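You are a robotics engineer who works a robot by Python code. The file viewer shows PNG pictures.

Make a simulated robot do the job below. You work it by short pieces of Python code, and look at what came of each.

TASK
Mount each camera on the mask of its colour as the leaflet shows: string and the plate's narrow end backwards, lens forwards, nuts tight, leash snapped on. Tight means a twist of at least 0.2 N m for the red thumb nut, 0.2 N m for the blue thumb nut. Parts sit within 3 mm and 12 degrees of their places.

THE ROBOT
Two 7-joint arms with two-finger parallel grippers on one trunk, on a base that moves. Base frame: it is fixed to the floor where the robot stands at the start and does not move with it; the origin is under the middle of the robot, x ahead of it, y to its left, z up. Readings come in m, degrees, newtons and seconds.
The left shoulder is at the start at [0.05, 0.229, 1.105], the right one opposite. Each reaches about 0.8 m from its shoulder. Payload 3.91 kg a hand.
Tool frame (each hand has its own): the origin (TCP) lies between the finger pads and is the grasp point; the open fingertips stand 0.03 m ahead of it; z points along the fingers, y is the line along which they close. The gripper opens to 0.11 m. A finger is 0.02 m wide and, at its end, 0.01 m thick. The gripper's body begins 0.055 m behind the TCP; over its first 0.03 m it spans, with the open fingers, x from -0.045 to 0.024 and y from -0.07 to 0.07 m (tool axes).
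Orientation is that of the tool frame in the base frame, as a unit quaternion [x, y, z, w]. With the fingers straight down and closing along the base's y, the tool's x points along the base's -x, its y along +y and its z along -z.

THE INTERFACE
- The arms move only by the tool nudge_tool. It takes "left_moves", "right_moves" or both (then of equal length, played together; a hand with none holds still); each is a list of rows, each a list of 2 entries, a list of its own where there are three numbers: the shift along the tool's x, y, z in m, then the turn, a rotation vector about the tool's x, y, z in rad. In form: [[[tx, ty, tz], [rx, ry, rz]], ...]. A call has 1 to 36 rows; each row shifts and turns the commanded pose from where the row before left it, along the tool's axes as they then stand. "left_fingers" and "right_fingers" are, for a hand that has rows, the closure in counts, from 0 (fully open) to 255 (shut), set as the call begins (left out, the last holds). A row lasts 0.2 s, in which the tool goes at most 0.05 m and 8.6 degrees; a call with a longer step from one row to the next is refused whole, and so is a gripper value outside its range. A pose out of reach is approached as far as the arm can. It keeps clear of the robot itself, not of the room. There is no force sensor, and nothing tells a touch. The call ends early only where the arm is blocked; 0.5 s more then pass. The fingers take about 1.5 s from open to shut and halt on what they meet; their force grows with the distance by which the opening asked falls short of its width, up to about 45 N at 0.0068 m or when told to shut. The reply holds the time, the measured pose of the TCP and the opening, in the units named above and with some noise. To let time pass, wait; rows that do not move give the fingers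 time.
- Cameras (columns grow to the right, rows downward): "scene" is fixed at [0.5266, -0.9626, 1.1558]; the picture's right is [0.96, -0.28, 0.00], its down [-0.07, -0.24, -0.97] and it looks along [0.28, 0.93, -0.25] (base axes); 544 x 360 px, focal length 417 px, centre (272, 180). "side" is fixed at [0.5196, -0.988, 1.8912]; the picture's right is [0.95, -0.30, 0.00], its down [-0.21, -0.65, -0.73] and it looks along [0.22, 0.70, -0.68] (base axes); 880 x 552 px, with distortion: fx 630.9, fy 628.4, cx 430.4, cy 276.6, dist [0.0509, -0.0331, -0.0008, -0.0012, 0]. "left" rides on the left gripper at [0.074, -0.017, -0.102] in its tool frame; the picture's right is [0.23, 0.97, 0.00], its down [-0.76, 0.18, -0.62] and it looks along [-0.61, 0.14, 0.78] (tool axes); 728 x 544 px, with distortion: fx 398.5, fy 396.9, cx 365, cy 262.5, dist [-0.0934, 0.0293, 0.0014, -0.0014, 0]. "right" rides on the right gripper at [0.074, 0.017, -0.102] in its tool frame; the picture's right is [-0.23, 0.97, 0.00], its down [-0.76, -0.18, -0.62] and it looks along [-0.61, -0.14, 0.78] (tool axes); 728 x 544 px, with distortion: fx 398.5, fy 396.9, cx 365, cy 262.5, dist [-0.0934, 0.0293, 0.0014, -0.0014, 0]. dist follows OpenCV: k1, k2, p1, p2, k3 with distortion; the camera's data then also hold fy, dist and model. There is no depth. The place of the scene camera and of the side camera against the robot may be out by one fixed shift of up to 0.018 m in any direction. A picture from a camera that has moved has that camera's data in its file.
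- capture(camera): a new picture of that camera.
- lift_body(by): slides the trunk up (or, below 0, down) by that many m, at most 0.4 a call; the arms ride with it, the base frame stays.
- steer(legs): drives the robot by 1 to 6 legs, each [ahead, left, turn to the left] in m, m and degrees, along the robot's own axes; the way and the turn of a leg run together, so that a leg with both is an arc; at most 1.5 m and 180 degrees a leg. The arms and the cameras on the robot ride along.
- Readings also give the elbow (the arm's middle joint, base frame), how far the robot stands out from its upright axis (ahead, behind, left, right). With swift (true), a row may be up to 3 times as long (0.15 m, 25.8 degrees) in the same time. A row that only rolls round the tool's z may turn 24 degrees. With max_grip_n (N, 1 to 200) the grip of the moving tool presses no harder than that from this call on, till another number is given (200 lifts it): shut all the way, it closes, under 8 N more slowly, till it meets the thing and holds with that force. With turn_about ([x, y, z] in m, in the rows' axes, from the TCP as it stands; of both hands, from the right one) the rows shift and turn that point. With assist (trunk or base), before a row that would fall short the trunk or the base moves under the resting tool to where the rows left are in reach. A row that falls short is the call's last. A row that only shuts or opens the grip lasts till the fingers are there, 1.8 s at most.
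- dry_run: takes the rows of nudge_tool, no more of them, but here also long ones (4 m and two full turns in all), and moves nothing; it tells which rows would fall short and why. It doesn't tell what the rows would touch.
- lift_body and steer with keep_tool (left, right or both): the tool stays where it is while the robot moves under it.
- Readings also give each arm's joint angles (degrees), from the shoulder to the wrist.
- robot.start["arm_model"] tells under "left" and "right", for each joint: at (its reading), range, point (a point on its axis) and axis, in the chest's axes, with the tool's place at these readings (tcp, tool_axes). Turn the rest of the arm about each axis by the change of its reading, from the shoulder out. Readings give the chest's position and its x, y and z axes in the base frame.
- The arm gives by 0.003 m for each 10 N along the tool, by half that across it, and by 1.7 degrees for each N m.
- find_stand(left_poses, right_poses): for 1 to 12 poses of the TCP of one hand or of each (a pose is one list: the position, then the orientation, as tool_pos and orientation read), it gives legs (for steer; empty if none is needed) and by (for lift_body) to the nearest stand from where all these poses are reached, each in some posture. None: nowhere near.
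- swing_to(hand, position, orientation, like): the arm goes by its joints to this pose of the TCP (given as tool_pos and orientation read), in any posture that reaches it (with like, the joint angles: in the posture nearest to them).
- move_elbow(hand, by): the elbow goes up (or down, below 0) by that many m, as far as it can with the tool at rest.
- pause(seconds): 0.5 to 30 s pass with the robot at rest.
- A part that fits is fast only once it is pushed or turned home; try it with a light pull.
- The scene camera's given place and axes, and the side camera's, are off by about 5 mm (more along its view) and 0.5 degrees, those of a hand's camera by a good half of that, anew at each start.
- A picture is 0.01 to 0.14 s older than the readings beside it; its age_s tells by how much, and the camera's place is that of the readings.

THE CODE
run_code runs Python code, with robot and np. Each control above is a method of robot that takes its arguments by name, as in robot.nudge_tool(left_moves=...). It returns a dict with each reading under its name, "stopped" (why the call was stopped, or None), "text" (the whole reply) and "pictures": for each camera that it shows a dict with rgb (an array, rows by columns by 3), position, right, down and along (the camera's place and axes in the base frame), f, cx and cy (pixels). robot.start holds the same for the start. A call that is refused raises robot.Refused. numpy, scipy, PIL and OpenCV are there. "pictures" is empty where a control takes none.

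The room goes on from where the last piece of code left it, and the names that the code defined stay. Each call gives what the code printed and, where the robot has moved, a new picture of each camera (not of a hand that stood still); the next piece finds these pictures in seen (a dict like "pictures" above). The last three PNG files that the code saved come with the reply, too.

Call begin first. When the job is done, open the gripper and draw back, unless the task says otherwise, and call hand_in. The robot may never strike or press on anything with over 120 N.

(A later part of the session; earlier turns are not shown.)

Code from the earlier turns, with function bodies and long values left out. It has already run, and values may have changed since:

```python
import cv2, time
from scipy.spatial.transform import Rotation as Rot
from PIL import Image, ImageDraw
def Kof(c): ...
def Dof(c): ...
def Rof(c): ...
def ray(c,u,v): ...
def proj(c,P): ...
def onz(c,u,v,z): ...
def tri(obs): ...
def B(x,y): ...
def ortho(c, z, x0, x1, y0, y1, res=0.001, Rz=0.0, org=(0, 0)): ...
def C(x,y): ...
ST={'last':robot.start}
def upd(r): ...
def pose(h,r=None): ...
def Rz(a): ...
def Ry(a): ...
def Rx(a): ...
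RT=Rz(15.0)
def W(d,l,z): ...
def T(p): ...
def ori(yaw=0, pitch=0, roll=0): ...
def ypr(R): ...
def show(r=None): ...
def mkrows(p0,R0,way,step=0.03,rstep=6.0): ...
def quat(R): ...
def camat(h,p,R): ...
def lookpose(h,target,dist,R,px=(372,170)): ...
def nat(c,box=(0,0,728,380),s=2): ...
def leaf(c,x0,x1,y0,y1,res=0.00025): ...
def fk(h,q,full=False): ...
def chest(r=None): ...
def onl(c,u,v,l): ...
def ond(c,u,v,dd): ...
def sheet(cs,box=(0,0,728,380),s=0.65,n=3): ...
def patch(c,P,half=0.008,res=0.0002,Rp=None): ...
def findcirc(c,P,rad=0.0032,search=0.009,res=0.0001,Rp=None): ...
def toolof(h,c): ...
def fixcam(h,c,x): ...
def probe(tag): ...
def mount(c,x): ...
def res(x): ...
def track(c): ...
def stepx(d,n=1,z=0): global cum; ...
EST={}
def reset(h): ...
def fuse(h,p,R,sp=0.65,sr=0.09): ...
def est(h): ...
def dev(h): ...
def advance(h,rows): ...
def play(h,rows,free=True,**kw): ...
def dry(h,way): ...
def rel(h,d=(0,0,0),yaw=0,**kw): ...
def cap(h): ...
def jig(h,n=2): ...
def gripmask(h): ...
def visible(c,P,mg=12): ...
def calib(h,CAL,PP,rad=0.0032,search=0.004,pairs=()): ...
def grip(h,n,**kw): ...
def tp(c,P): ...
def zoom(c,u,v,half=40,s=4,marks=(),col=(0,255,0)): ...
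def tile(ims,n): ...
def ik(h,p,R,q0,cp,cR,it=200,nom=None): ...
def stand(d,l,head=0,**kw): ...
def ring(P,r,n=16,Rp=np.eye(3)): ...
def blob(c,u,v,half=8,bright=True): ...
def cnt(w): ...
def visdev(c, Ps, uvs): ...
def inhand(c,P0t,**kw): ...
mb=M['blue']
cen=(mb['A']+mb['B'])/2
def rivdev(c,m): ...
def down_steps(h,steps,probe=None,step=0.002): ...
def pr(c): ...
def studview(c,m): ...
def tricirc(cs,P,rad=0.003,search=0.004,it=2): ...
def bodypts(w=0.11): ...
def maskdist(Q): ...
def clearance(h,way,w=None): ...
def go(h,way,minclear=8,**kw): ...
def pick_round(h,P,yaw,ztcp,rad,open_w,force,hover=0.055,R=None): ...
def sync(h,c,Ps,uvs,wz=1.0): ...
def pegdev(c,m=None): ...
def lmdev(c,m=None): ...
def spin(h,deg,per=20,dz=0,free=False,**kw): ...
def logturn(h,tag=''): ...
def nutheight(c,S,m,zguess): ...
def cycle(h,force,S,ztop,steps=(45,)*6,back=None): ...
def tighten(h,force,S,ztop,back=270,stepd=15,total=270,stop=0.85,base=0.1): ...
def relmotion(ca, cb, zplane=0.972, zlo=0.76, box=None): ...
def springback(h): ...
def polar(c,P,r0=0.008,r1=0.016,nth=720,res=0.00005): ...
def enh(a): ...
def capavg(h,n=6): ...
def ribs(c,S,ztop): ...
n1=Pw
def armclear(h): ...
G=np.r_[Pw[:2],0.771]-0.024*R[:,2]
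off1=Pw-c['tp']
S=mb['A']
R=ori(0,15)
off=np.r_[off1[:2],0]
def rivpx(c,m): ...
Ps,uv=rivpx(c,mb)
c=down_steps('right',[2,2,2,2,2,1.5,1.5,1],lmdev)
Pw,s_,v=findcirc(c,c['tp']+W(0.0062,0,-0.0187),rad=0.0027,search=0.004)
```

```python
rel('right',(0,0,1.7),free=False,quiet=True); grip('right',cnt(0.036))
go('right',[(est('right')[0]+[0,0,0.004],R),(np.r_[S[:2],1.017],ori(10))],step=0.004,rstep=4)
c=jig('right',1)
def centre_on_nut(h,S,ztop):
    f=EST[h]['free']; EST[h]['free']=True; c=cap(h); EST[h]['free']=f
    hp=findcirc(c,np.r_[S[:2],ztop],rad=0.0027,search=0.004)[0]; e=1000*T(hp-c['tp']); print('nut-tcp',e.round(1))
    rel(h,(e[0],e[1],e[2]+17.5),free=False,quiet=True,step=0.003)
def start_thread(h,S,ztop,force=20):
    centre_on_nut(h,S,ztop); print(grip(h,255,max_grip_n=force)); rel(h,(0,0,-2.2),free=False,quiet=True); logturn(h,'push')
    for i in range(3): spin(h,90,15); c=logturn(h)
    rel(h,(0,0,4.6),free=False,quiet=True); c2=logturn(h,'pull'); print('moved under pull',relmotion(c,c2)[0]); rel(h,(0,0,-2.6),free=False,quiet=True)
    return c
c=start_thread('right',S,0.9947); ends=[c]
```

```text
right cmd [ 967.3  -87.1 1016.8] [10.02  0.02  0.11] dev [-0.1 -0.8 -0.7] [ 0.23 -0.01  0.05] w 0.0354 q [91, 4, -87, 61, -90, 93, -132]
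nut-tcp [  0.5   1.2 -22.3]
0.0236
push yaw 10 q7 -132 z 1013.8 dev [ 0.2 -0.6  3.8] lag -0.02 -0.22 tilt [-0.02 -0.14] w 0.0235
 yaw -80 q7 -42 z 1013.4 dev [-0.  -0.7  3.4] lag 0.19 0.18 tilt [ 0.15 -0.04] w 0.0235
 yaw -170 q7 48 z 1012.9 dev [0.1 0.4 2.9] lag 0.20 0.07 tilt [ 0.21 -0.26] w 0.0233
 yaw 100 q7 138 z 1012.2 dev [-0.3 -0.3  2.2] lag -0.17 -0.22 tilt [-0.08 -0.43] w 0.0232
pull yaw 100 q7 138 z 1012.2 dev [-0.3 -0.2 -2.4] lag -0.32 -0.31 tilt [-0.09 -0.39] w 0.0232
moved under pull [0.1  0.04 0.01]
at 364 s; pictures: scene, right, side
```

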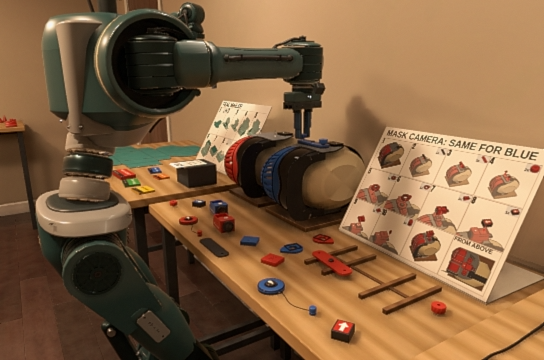

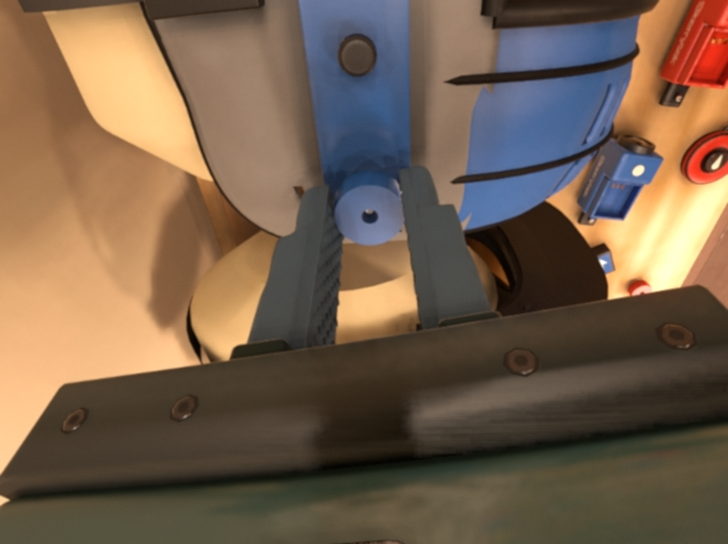

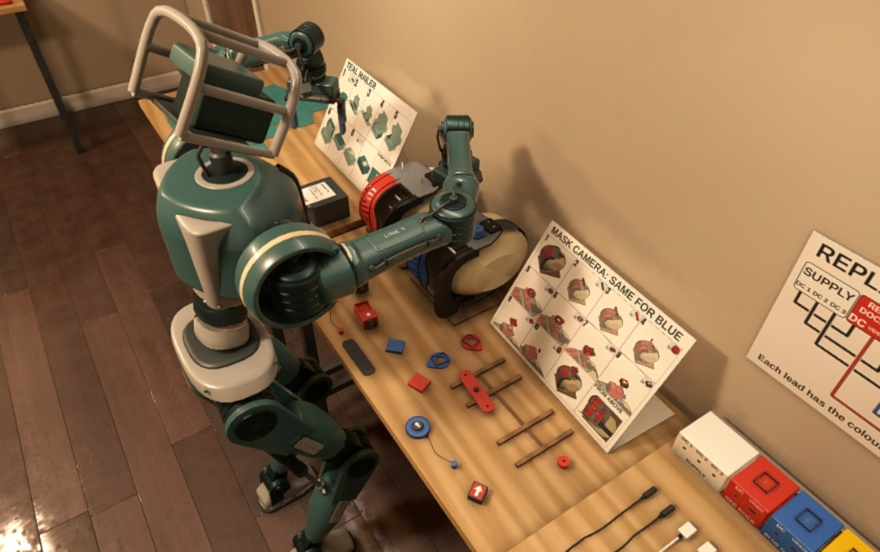

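```python
def run_down(h,S,zs,force=15):
    out=[]
    for z in zs:
        grip(h,cnt(0.034)); spin(h,-270,23); centre_on_nut(h,S,z); grip(h,255,max_grip_n=force)
        spin(h,135,20); logturn(h); spin(h,135,20); out.append(logturn(h))
    return out
ends+=run_down('right',S,[0.9941,0.9935,0.9929,0.9923])
tile([zoom(c,370,217,16,8) for c in ends],5).save('b.png')
```

```text
nut-tcp [ -0.9  -0.3 -17.9]
 yaw -125 q7 3 z 1012.3 dev [ 0.7 -0.1  0.7] lag -0.59 -0.63 tilt [ 0.13 -0.25] w 0.0235
 yaw 100 q7 138 z 1011.6 dev [0.9 0.5 0. ] lag -0.48 -0.55 tilt [-0.21 -0.06] w 0.0227
nut-tcp [  0.2  -0.  -18.1]
 yaw -125 q7 3 z 1009.9 dev [ 0.5  0.9 -1.1] lag -0.34 -0.45 tilt [-0.11 -0.2 ] w 0.023
 yaw 100 q7 138 z 1010.2 dev [ 0.5 -1.3 -0.8] lag -0.48 -0.59 tilt [-0.24 -0.12] w 0.023
nut-tcp [  0.8  -1.  -18.1]
 yaw -125 q7 3 z 1010.7 dev [-0.8  0.5  0.3] lag -0.34 -0.48 tilt [ 0.07 -0.02] w 0.0226
 yaw 100 q7 138 z 1010.6 dev [-1.   0.8  0.2] lag -0.39 -0.39 tilt [ 0.2  -0.19] w 0.0226
nut-tcp [  0.2   0.6 -18.1]
 yaw -125 q7 3 z 1010.6 dev [-0.6  0.1  0.8] lag -0.43 -0.46 tilt [-0.15 -0.22] w 0.0226
 yaw 100 q7 138 z 1009.7 dev [-0.4  0.1 -0.1] lag -0.07 -0.26 tilt [-0.3   0.07] w 0.0226
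at 403 s; pictures: scene, side, b.png
```

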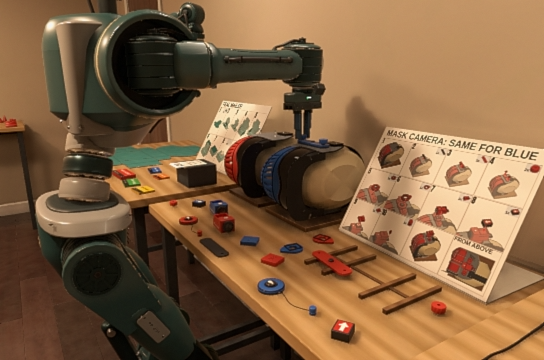

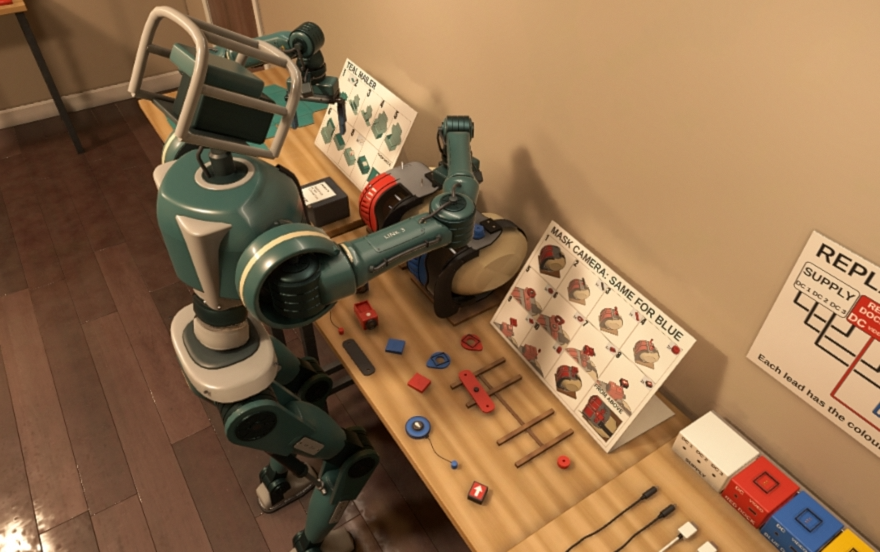

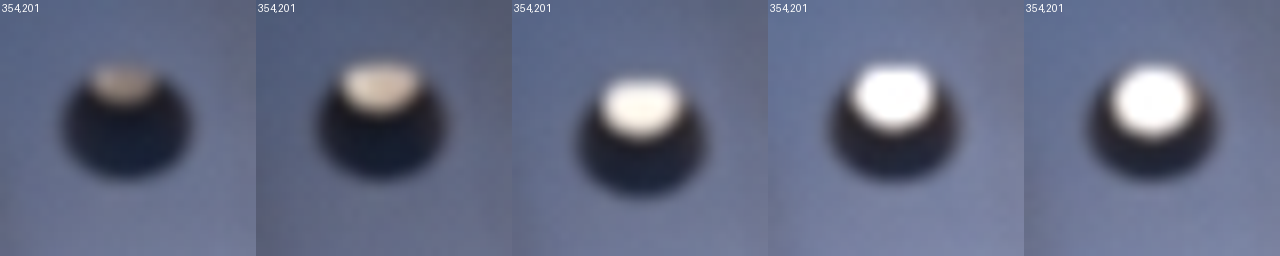

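```python
def tighten(h,S,ztop,force=45,back=270,stepd=15,total=270,rise=1.0):
    grip(h,cnt(0.034)); spin(h,-back,23); centre_on_nut(h,S,ztop); b=logturn(h,'open')['lag']
    w=grip(h,255,max_grip_n=force); out=[]; done=0; log=[]
    while done<total:
        spin(h,stepd,8); done+=stepd
        f=EST[h]['free']; EST[h]['free']=True; c=cap(h); EST[h]['free']=f
        lag=(dev(h)[1][2]+np.degrees(Rot.from_matrix(c['rawtool'][1]@EST[h]['R'].T).as_rotvec())[2])/2-b
        log.append((done,round(float(lag),2),round(1000*c['w'],1))); out.append(c)
        if lag>rise: break
    print('turned, wind-up, width:',log); return out,done,lag
o,done,lag=tighten('right',S,0.9917)
tile([zoom(c,370,217,16,8) for c in (o[0],o[-1])],5).save('b.png')
```

```text
nut-tcp [ -0.3  -0.1 -18.1]
open yaw 10 q7 -132 z 1009.6 dev [-1.8  1.2  0.4] lag -0.27 -0.29 tilt [-0.04 -0.  ] w 0.0337
turned, wind-up, width: [(15, -0.12, 22.1), (30, -0.11, 22.1), (45, 0.26, 22.1), (60, 0.07, 22.1), (75, 0.14, 22.1), (90, 0.15, 22.1), (105, 0.08, 22.1), (120, 0.16, 22.1), (135, 0.2, 22.1), (150, 0.26, 22.1), (165, 0.2, 22.1), (180, 0.23, 22.1), (195, 0.53, 22.1), (210, 0.22, 22.1), (225, 0.46, 22.1), (240, 0.49, 22.1), (255, 0.62, 22.1), (270, 1.01, 22.2)]
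at 421 s; pictures: scene, side, b.png
```

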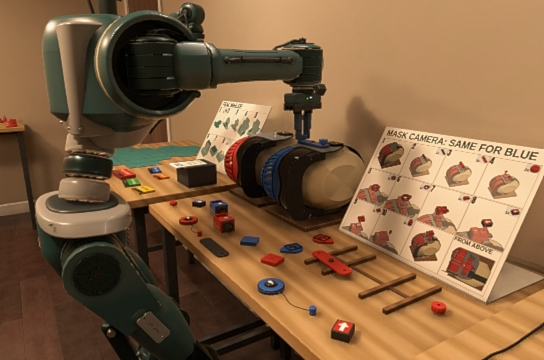

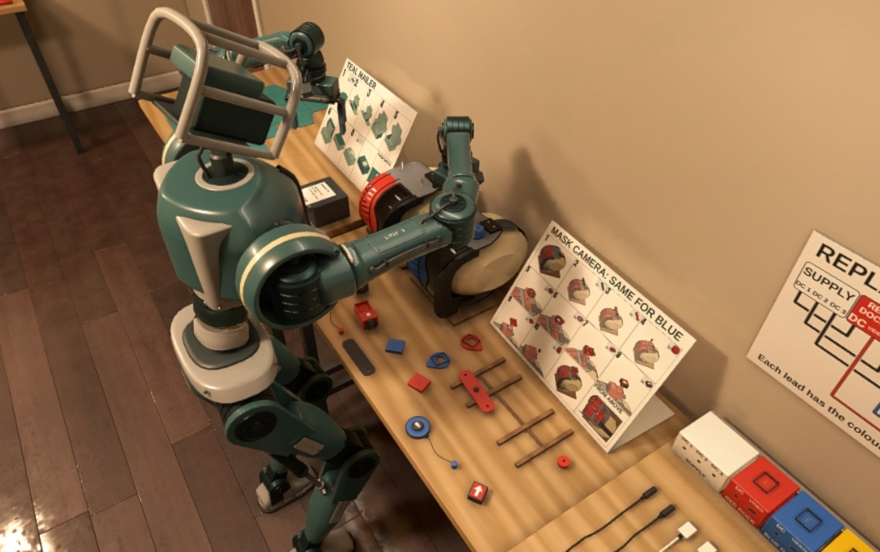

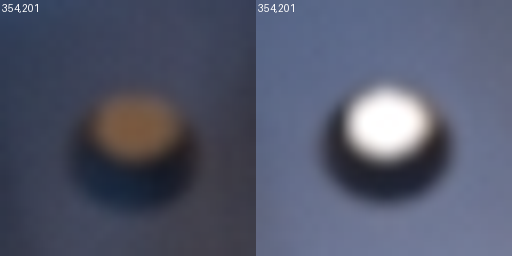

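```python
spin('right',8,8); c=logturn('right')
grip('right',cnt(0.04)); upd(robot.pause(seconds=0.5)); c2=logturn('right','open')
rel('right',(0,0,45),step=0.015,quiet=True); spin('right',-188,23,free=True)
go('right',(cen+W(0,0,0.06),ori(-90)),fingers=0); c=jig('right',1); print(lmdev(c))
```

```text
yaw 92 q7 145 z 1009.0 dev [-0.2  1.1 -0.2] lag 0.84 0.73 tilt [-0.38 -0.2 ] w 0.0233
open yaw 92 q7 146 z 1008.8 dev [-0.7  0.  -0.4] lag -0.46 -0.57 tilt [-0.28 -0.16] w 0.0402
right cmd [ 967.5 -135.3 1047.4] [-90.24  -0.13  -0.03] dev [-0.3 -0.  -1.2] [ 0.12  0.02 -0.22] w 0.1097 q [93, 11, -84, 67, -89, 97, -33]
[('r1', [0.13, 0.5]), ('r2', [0.05, 0.59])]
at 428 s; pictures: scene, right, side
```

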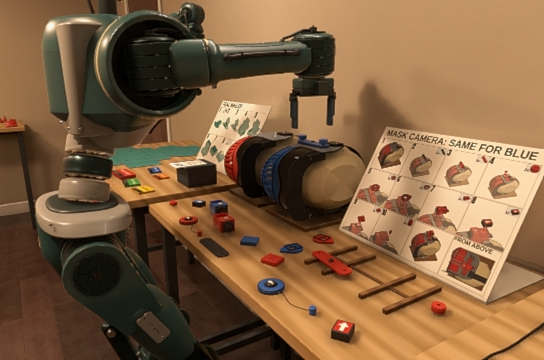

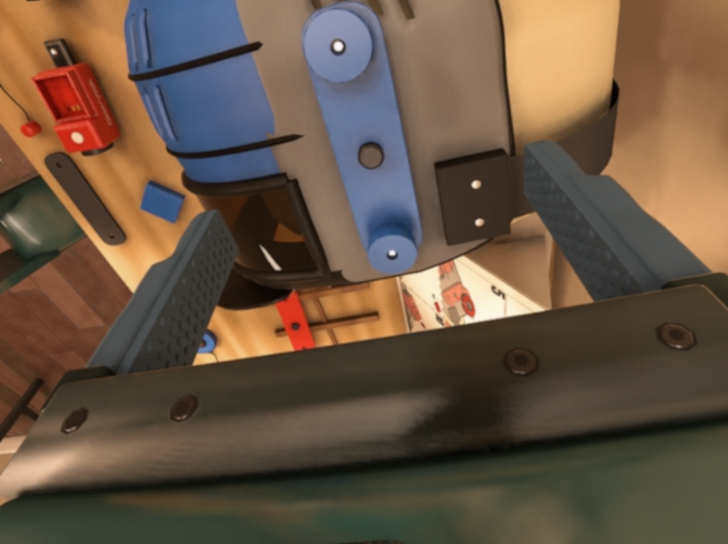

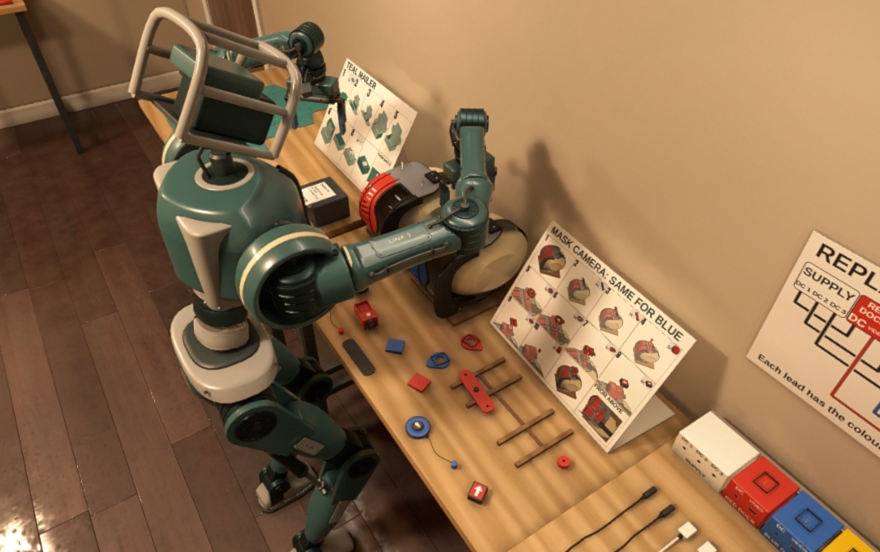

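```python
go('right',[(W(0.82,-0.30,1.06),ori(-90)),(W(0.70,-0.46,0.95),ori(-100))],quiet=True)
VD=[]
for p,R in [((0.665,-0.47,0.85),ori(-110)),((0.665,-0.50,0.84),ori(-170)),((0.66,-0.50,0.84),ori(-230)),((0.69,-0.50,0.83),ori(-170,25))]:
    try: go('right',(W(*p),R))
    except RuntimeError as e:
        if 'stopped' in str(e): raise
        continue
    cap('right'); VD.append(jig('right',1))
sheet(VD,s=1,n=2).save('a.png')
```

```text
right cmd [ 664.6 -470.8  849.9] [-110.06    0.14    0.05] dev [-0.3 -0.6 -0.1] [-0.1  -0.   -0.04] w 0.1097 q [62, 96, -98, 135, -116, 63, -24]
right cmd [ 665.2 -499.9  840.2] [-170.03    0.15   -0.03] dev [0.4 0.3 0.3] [ 0.    0.08 -0.01] w 0.1097 q [60, 99, -97, 131, -112, 60, 28]
right cmd [ 660.2 -500.1  840.3] [130.2   -0.07  -0.02] dev [ 0.4 -0.1  0.7] [-0.02 -0.03  0.1 ] w 0.1097 q [60, 100, -98, 132, -114, 59, 88]
right cmd [ 689.7 -499.4  829.5] [-170.16   25.2    -0.08] dev [-0.5  1.  -0.9] [ 0.02  0.09 -0.09] w 0.1097 q [59, 79, -91, 112, -97, 86, 25]
at 443 s; pictures: scene, right, side, a.png
```

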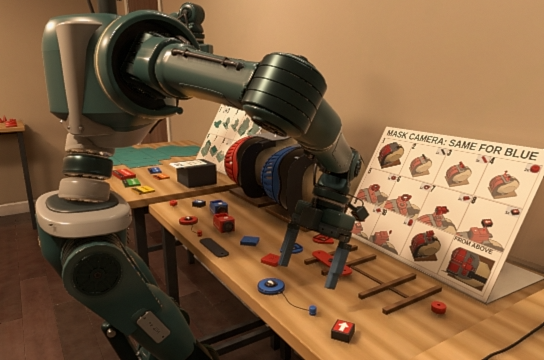

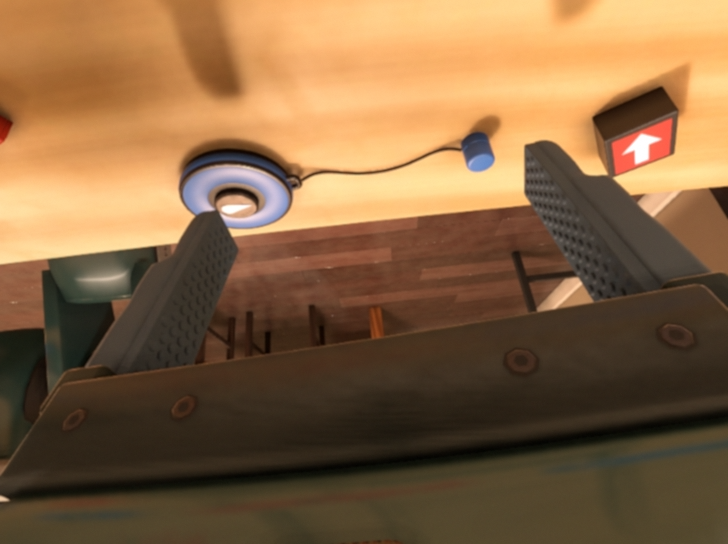

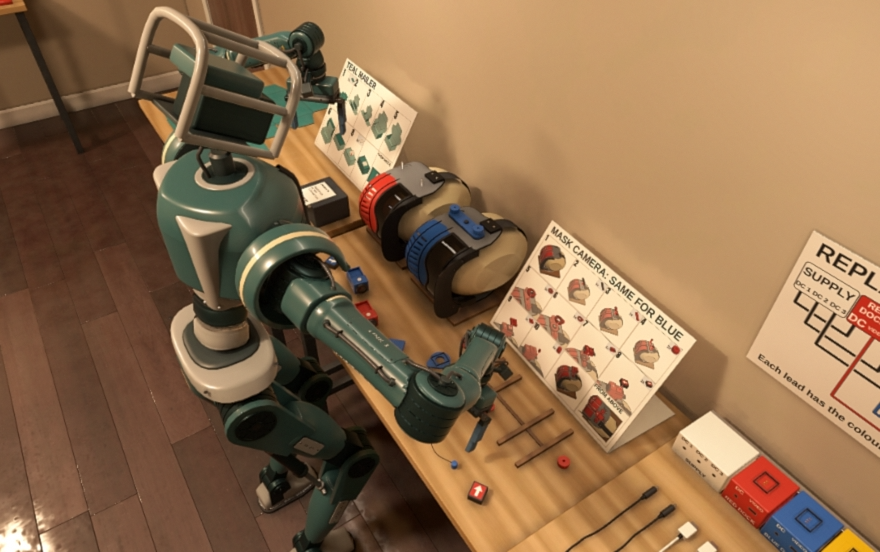

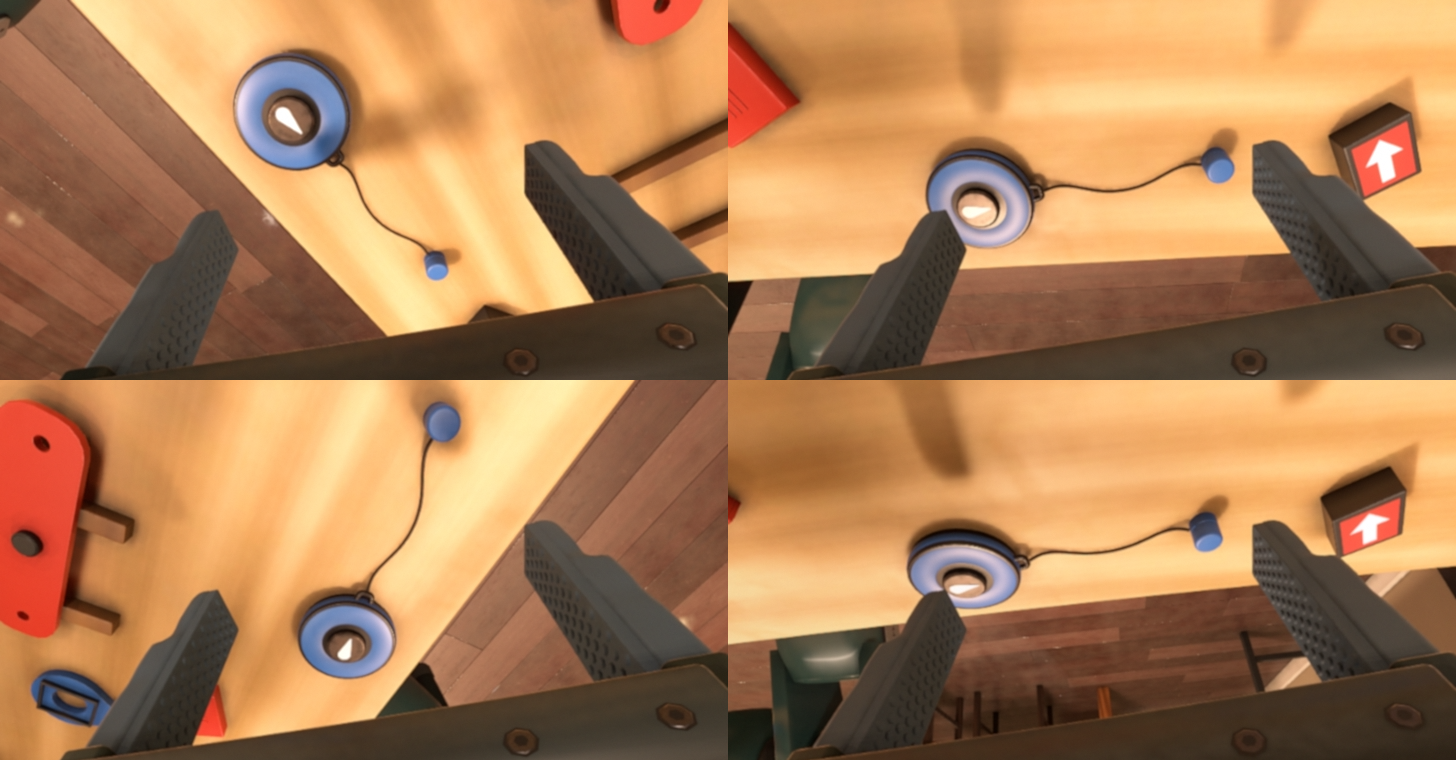

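```python
def wcent(c,u,v,half=16):
    im=c['rgb'].astype(float); p=im[v-half:v+half+1,u-half:u+half+1].min(2); w=(p>0.5*(p.max()+np.median(p)))*1.0
    yy,xx=np.mgrid[-half:half+1,-half:half+1]; return u+(w*xx).sum()/w.sum(),v+(w*yy).sum()/w.sum()
K,e=tri([(VD[0],*wcent(VD[0],289,120)),(VD[2],*wcent(VD[2],345,270))]); print('pointer',T(K),e)
ey_,e=tri([(VD[0],336,159),(VD[1],308,192),(VD[2],365,218),(VD[3],294,182)]); print('eyelet',T(ey_),e)
sn,e=tri([(VD[0],437,269),(VD[1],491,169),(VD[2],444,43),(VD[3],481,161)]); print('snap top',T(sn),e)
ims=[Image.fromarray(patch(c,np.r_[K[:2],0.770],0.04,0.0002)[0]) for c in (VD[0],VD[2])]+[Image.fromarray(patch(VD[0],K,0.02,0.0001)[0])]
tile(ims,3).save('a.png')
tile([zoom(VD[3],240,190,65,4),zoom(VD[2],350,250,65,4),zoom(VD[3],474,150,26,10)],3).save('b.png')
```

```text
pointer [ 0.6421 -0.4387  0.774 ] [0.6, 0.5]
eyelet [ 0.6461 -0.4687  0.7654] [1.4, 0.7, 1.8, 1.5]
snap top [ 0.6569 -0.5554  0.7716] [1.5, 0.3, 1.4, 0.6]
at 443 s; pictures: a.png, b.png
```

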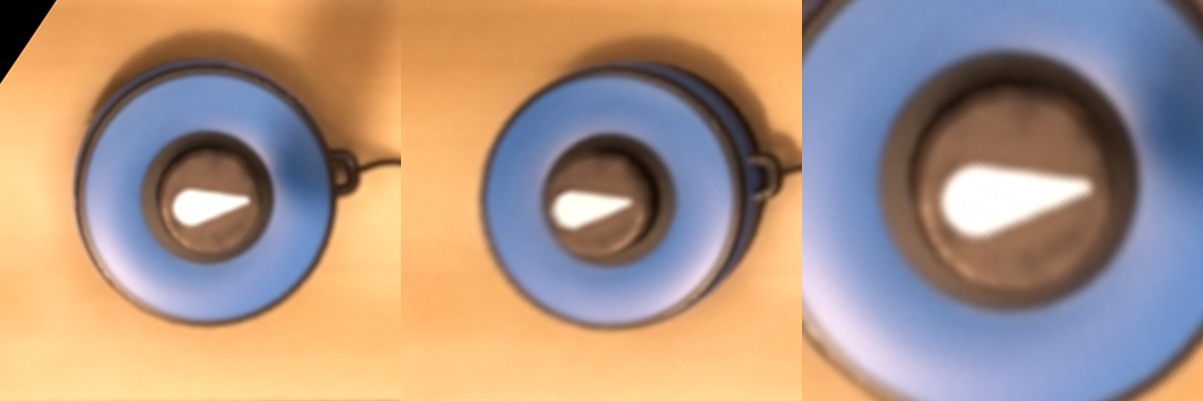

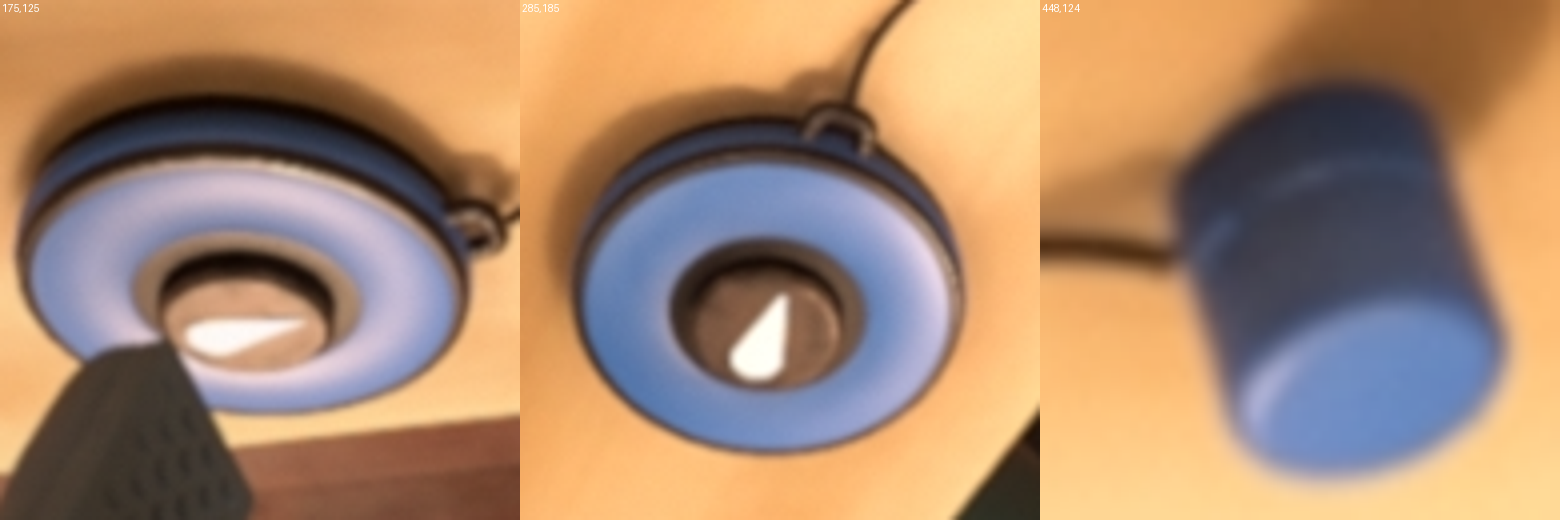

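```python
Dc,e,vs=tricirc([VD[0],VD[2]],np.r_[K[:2],0.770]+W(0.0008,-0.0015,0),rad=0.013,search=0.002); print('disc ring',T(Dc),e)
Kn,e,vs2=tricirc([VD[0],VD[2]],np.r_[Dc[:2],0.774],rad=0.0098,search=0.0015); print('knob',T(Kn),e)
v=T(ey_-Dc); print('eyelet dir',np.degrees(np.arctan2(v[1],v[0])),np.hypot(v[0],v[1]))
def colcent(c,P,col,half=0.014,zs=None):
    im,Q=patch(c,P,half,0.0001); f=im.astype(float); r,g,b=f[...,0],f[...,1],f[...,2]
    m=(b>r*1.02) if col=='blue' else (r>1.9*g)
    return m,Q,im
def snapfit(c,P,col,hgt=0.012,rad=0.006,search=0.004):
    # upright cylinder fitted to its silhouette; P: guess of the top's centre
    u,v=proj(c,P-[0,0,hgt/2])[0]; u0,v0=int(u)-40,int(v)-40; f=cv2.resize(c['rgb'][max(v0,0):v0+80,u0:u0+80].astype(np.float32),None,fx=4,fy=4,interpolation=cv2.INTER_CUBIC); v0=max(v0,0)
    r,g,b=f[...,0],f[...,1],f[...,2]; m=((b>r*0.85) if col=='blue' else (r>2.0*g)).astype(np.float32)*2-1
    def sil(Pc):
        q=proj(c,np.r_[ring(Pc,rad,24),ring(Pc-[0,0,hgt],rad,24)]); q=((q-[u0,v0]+0.5)*4-0.5); s=np.zeros(m.shape,np.uint8)
        hl=cv2.convexHull((q*16).astype(np.int32)); cv2.fillConvexPoly(s,hl,1,8,4); return s,hl
    best=np.array(P)
    for st,n in((search/4,4),(0.0002,5)):
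        g_=np.arange(-n,n+1)*st; cand=[best+[a,b_,0] for a in g_ for b_ in g_]; best=cand[int(np.argmax([(m*sil(p)[0]).sum() for p in cand]))]
    v=np.clip(f,0,255).astype(np.uint8).copy(); cv2.polylines(v,[sil(best)[1]],True,(0,255,0),1,cv2.LINE_AA,4); return best,Image.fromarray(v)
R=ori(-90); go('right',(np.r_[sn[:2],0.83],R),fingers=cnt(0.03)); c=jig('right',1)
s1,v1=snapfit(c,np.r_[sn[:2],0.772],'blue'); print(T(s1)); 
tile(vs+vs2+[v1]+[snapfit(k,np.r_[sn[:2],0.772],'blue')[1] for k in VD[1:4:2]],4).save('a.png'); print([T(snapfit(k,np.r_[sn[:2],0.772],'blue')[0]) for k in VD])
```

```text
disc ring [ 0.6423 -0.4401  0.7699] [0.6, 0.5]
knob [ 0.6423 -0.4402  0.7718] [0.2, 0.2]
eyelet dir -82.4376945268211 0.0288903404504051
right cmd [ 657.2 -554.8  830.1] [-89.58   0.03   0.25] dev [0.3 0.7 0.1] [-0.01 -0.07  0.11] w 0.0303 q [54, 103, -96, 123, -108, 52, -64]
[ 0.6574 -0.5549  0.772 ]
[array([ 0.6565, -0.5568,  0.772 ]), array([ 0.6559, -0.5562,  0.772 ]), array([ 0.6563, -0.5555,  0.772 ]), array([ 0.6559, -0.5554,  0.772 ])]
at 447 s; pictures: scene, right, side, a.png
```

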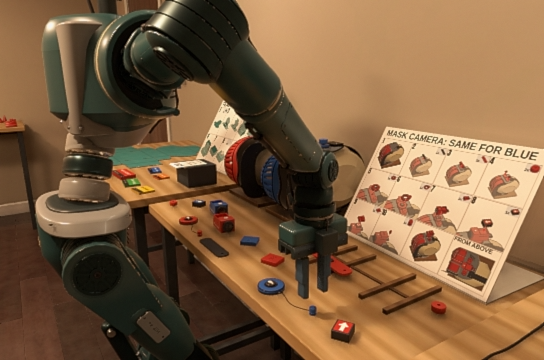

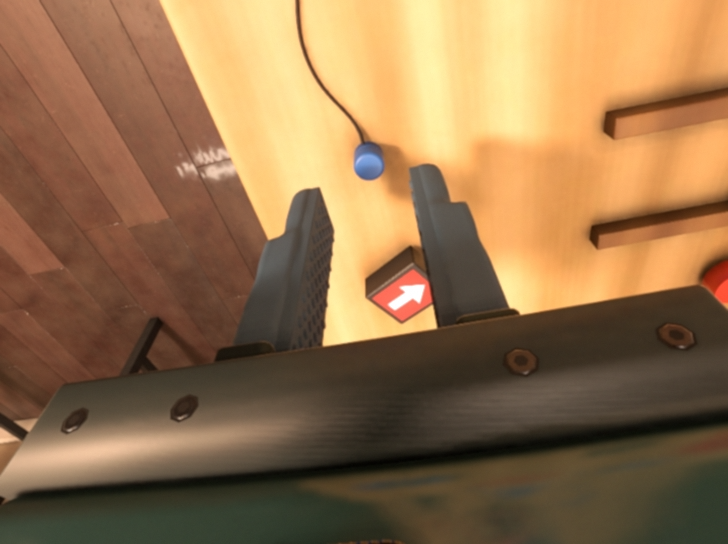

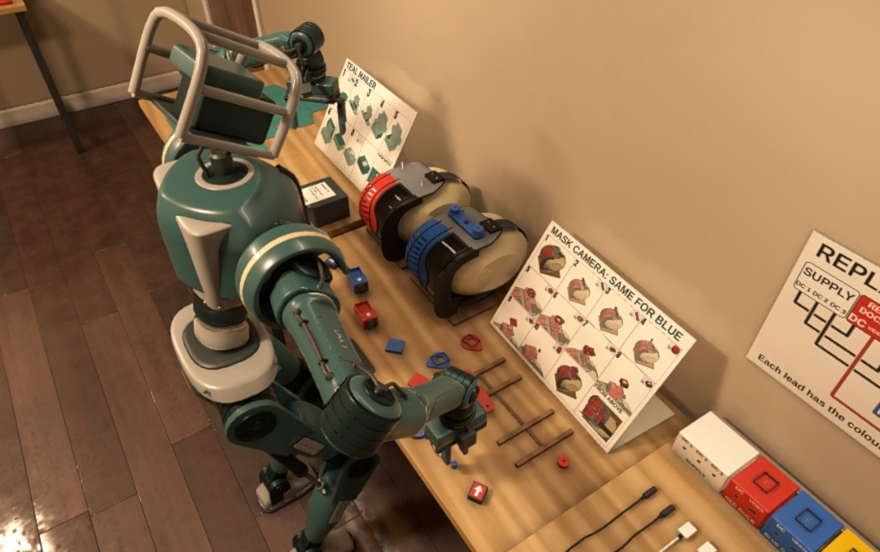

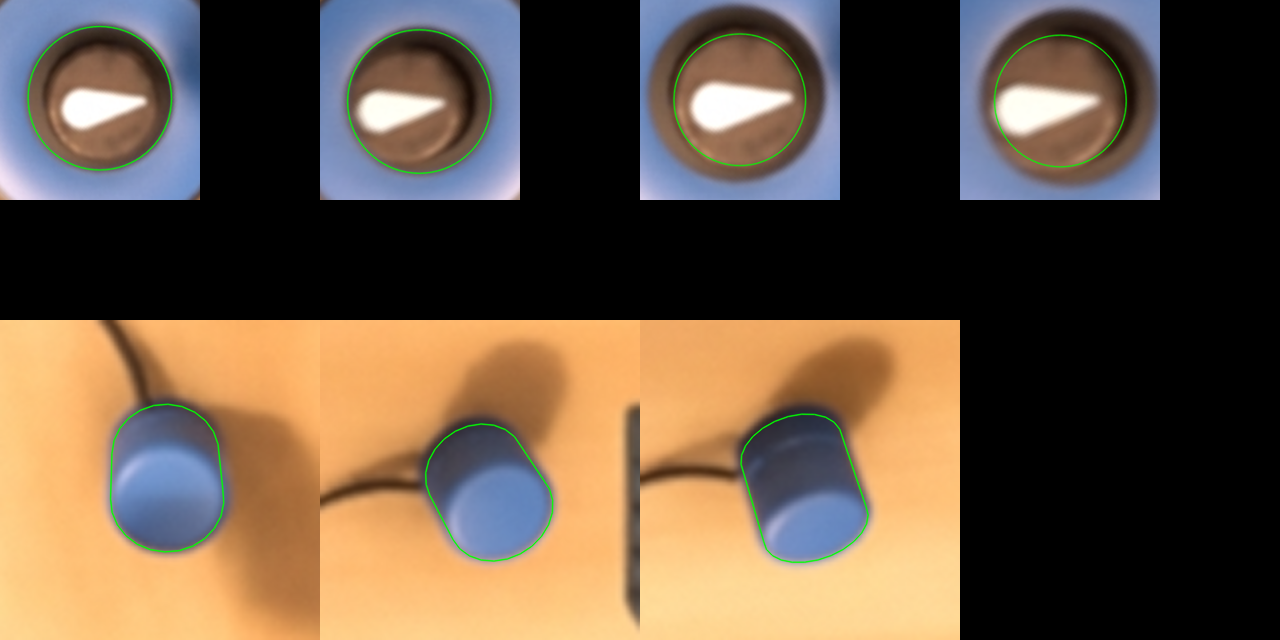

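```python
go('right',(np.r_[s1[:2],0.802],R),step=0.012); c=jig('right',1)
s2,v2=snapfit(c,np.r_[s1[:2],0.773],'blue',0.013,0.0062); print('snap-tcp',1000*T(s2-c['tp']))
go('right',(np.r_[s2[:2],0.795],R),step=0.005,check=False)
print(grip('right',255,max_grip_n=15))
rel('right',(0,0,16),step=0.005); c=cap('right')
s3,v3=snapfit(c,c['tp']+[0,0,-0.022],'blue',0.013,0.0062); print('snap-tcp',1000*T(s3-c['tp']))
rel('right',(-12,45,0),step=0.008,yaw=-30,rstep=5)
```

```text
right cmd [ 657.4 -554.9  802.1] [-90.06   0.02   0.01] dev [-0.1  0.4  0.2] [-0.07 -0.06 -0.24] w 0.0303 q [52, 99, -98, 120, -111, 48, -61]
snap-tcp [  0.3507  -0.3491 -29.3325]
right cmd [ 657.  -555.5  794.9] [-90.01   0.01  -0.01] dev [-0.6 -1.3 -0.3] [-0.06  0.08 -0.04] w 0.0303 q [52, 98, -99, 119, -112, 47, -61]
0.0123
right cmd [ 657.  -555.4  810.9] [-90.01   0.02  -0.02] dev [-0.   0.3 -0.1] [-0.05  0.07 -0.04] w 0.0123 q [52, 100, -97, 121, -110, 50, -62]
snap-tcp [  0.9798   0.5657 -22.    ]
right cmd [ 645.2 -510.7  810.5] [-120.      0.04   -0.04] dev [ 0.7 -0.3 -1.4] [-0.03  0.05  0.04] w 0.0123 q [52, 98, -98, 128, -118, 52, -20]
at 455 s; pictures: scene, right, side
```

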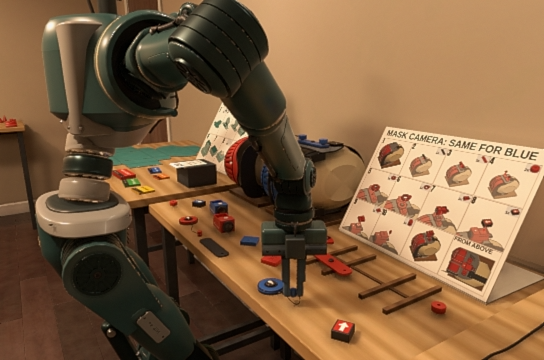

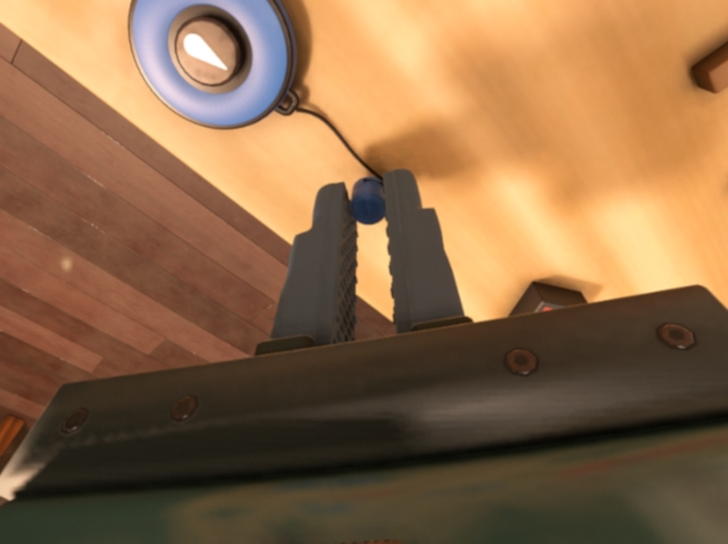

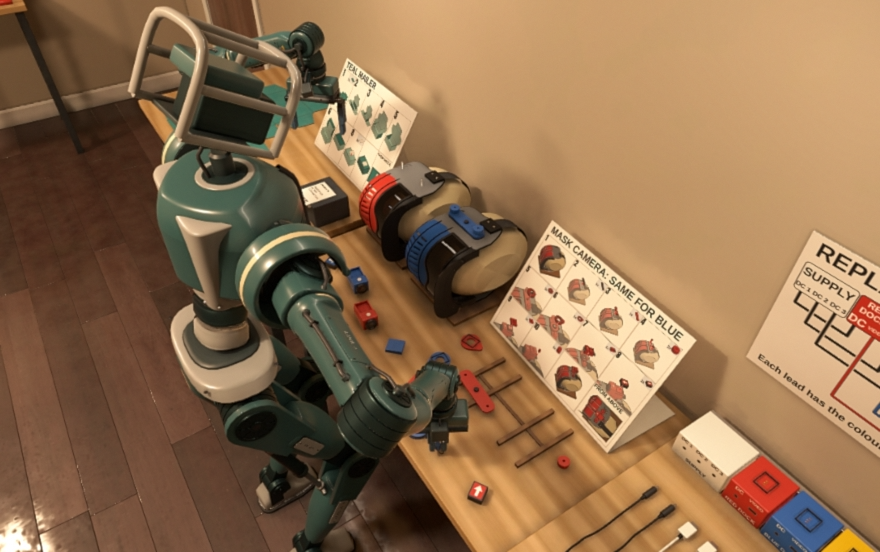

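```python
a=np.radians(-127.5); SP=np.r_[Dc[:2],0]+W(0.018*np.cos(a),0.018*np.sin(a),0)
R=ori(-225)
go('right',[(W(0.636,-0.485,0.813),ori(-175)),(SP+[0,0,0.812],R)],step=0.006,rstep=7)
c=jig('right',1); s3,v3=snapfit(c,c['tp']+[0,0,-0.022],'blue',0.013,0.0062); o3=s3-c['tp']; print('snap-tcp',1000*T(o3))
Pw,s_,v=findcirc(c,Dc,rad=0.013,search=0.003); print('disc',T(Pw),T(Dc)); tile([v3,Image.fromarray(v)],2).save('a.png')
```

```text
right cmd [ 631.5 -454.   812.2] [134.89  -0.03   0.09] dev [0.1 0.3 0.2] [-0.01  0.01 -0.02] w 0.0123 q [51, 93, -100, 137, -129, 57, 100]
snap-tcp [  0.5555   1.3005 -22.    ]
disc [ 0.6427 -0.4406  0.7699] [ 0.6423 -0.4401  0.7699]
at 459 s; pictures: scene, right, side, a.png
```

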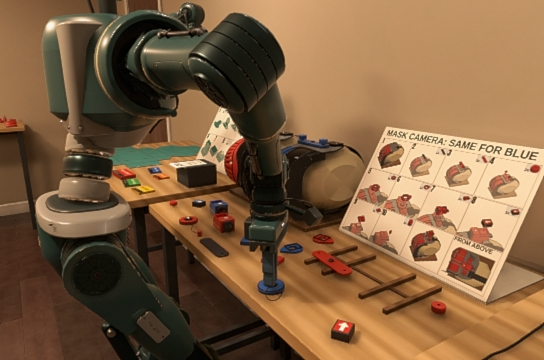

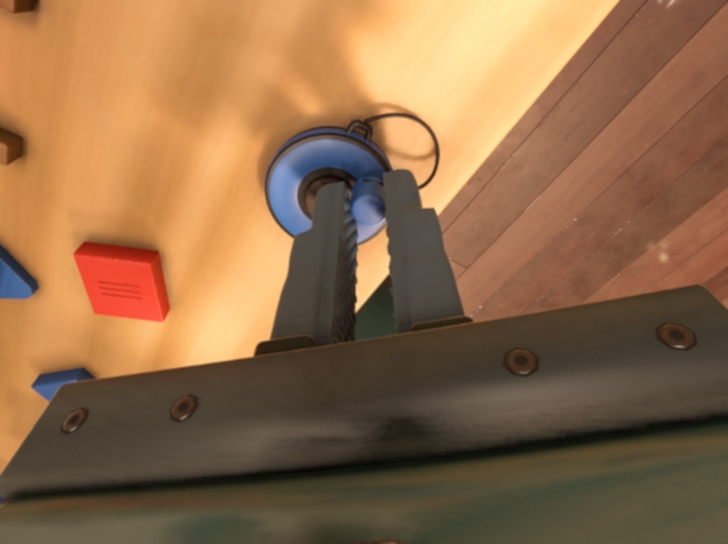

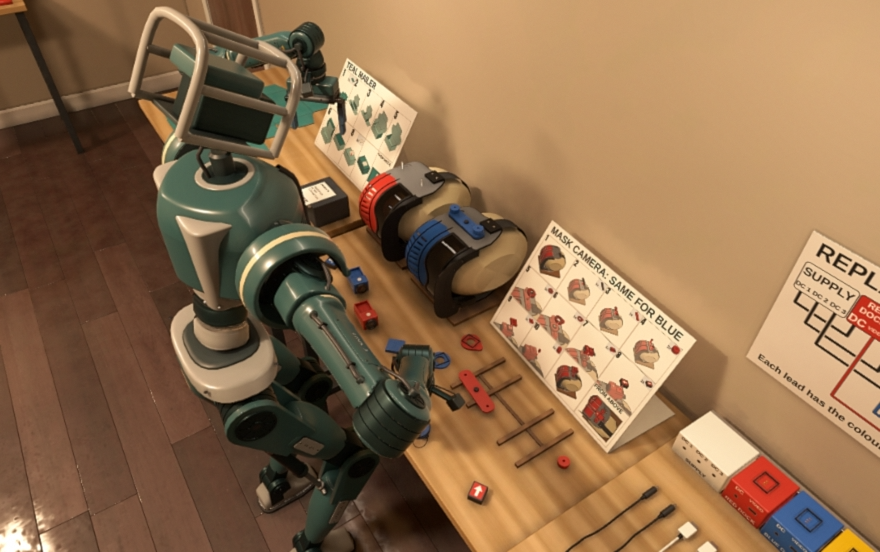

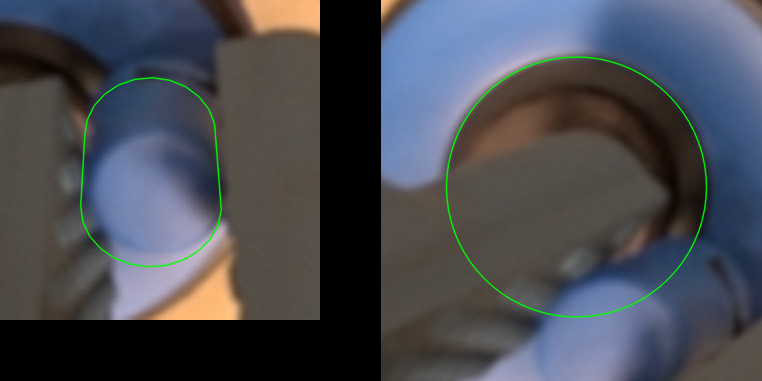

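```python
c=down_steps('right',[4,1.5,1,1,0.7])
print(grip('right',cnt(0.020)))
rel('right',(0,0,14),step=0.004,quiet=True); rel('right',(0,0,20),step=0.01,fingers=cnt(0.066)); upd(robot.pause(seconds=1))
c=jig('right',1); Image.fromarray(patch(c,Dc,0.065,0.0002)[0]).save('a.png')
```

```text
z 808.3 dev [ 1.4  0.9 -0.7] camdev [0.3 1.  1.7] rot [ 0.03 -0.11  0.03] w 0.0123 
z 806.8 dev [-0.4  0.4  0.4] camdev [-0.1 -0.9  1.2] rot [ 0.03 -0.11  0.03] w 0.0123 
z 805.8 dev [ 0.3 -1.4  0.2] camdev [ 0.8  0.  -2. ] rot [ 0.03 -0.11  0.03] w 0.0123 
z 804.8 dev [ 0.2 -1.3  1.3] camdev [ 0.7  0.1 -0.9] rot [ 0.03 -0.11  0.03] w 0.0123 
z 804.1 dev [1.2 0.5 0.9] camdev [-1.1 -0.3  0.6] rot [ 0.03 -0.11  0.03] w 0.0123 
0.0204
right cmd [ 631.9 -454.   837.9] [134.97  -0.16  -0.11] dev [-1.2 -0.8 -0.3] [ 0.02 -0.07  0.02] w 0.0661 q [52, 97, -97, 140, -125, 59, 97]
at 467 s; pictures: scene, right, side, a.png
```

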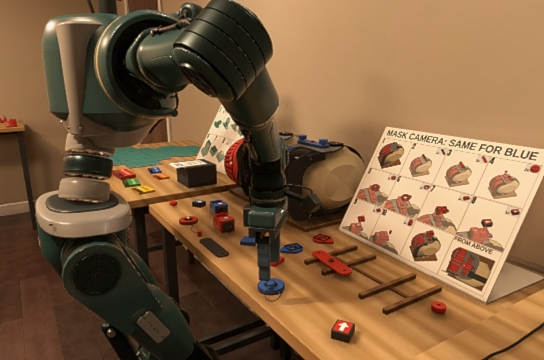

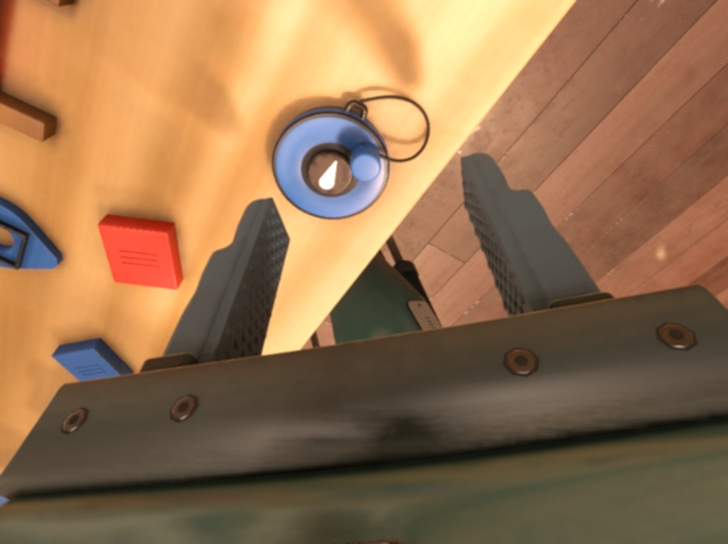

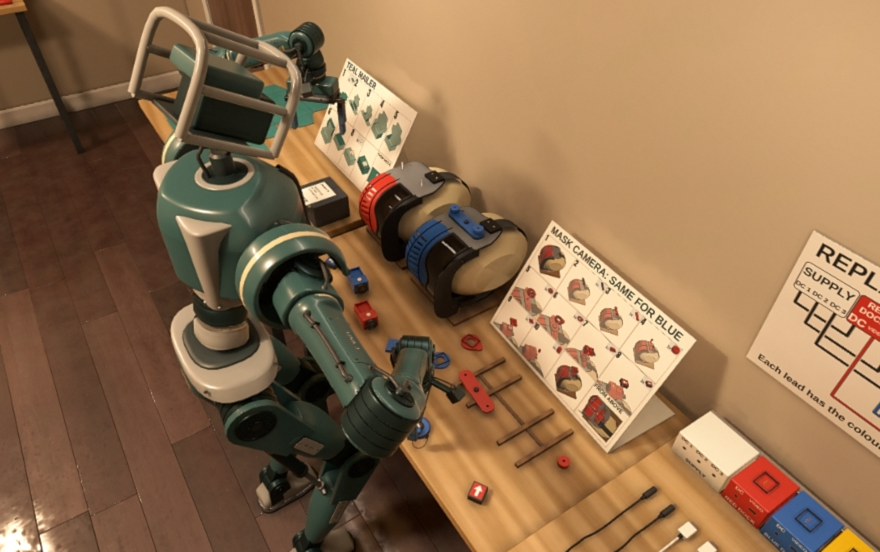

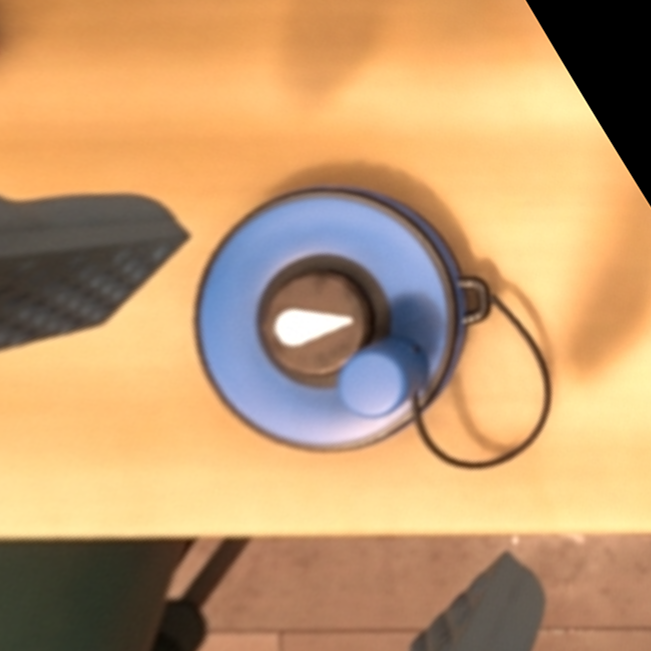

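```python
Pw,s_,v=findcirc(c,Dc,rad=0.013,search=0.003); print('disc',T(Pw))
R=ori(-127.5)
go('right',(np.r_[Dc[:2],0.835],R)); c=jig('right',1)
go('right',(np.r_[Dc[:2],0.806],R),step=0.012); c=jig('right',1)
Pw,s_,v=findcirc(c,Dc,rad=0.013,search=0.003); print('disc',T(Pw))
go('right',(np.r_[Pw[:2],0.7922],R),step=0.005,check=False); c=cap('right')
Pw,s_,v=findcirc(c,Dc,rad=0.013,search=0.003); e=1000*T(Pw-c['tp']); print('disc-tcp',e)
if np.hypot(e[0],e[1])>0.5: rel('right',(e[0],e[1],0),quiet=True)
grip('right',cnt(0.055)); print(grip('right',255,max_grip_n=30))
rel('right',(0,0,6),step=0.002,quiet=True); rel('right',(0,0,40),step=0.006); c=cap('right')
td,v=inhand(c,[0,0,0.0222],rad=0.013,search=0.003); print('in hand',td*1000)
Image.fromarray(patch(c,c['tp']+c['tR']@td,0.06,0.0002)[0]).save('a.png')
```

```text
disc [ 0.6433 -0.4396  0.7699]
right cmd [ 642.5 -439.6  835.1] [-127.31   -0.03   -0.21] dev [0.2 0.5 0.1] [0.03 0.03 0.04] w 0.0661 q [46, 93, -89, 139, -124, 61, 3]
right cmd [ 642.4 -440.3  805.9] [-127.49   -0.04   -0.06] dev [ 0.3 -0.9 -0.3] [0.26 0.09 0.06] w 0.0661 q [43, 89, -91, 135, -129, 58, 5]
disc [ 0.6429 -0.4401  0.7699]
right cmd [ 642.8 -439.9  792.2] [-127.49    0.04    0.03] dev [-0.5  1.4 -0.1] [-0.32 -0.    0.06] w 0.0661 q [41, 87, -92, 134, -132, 58, 7]
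disc-tcp [  0.7941  -0.1078 -22.3513]
0.0518
right cmd [ 643.3 -439.9  838. ] [-127.48    0.1     0.11] dev [0.1 0.2 0.1] [-0.18 -0.08  0.05] w 0.0518 q [44, 93, -88, 140, -125, 62, 3]
in hand [-0.     0.075 22.2  ]
at 479 s; pictures: scene, right, side, a.png
```

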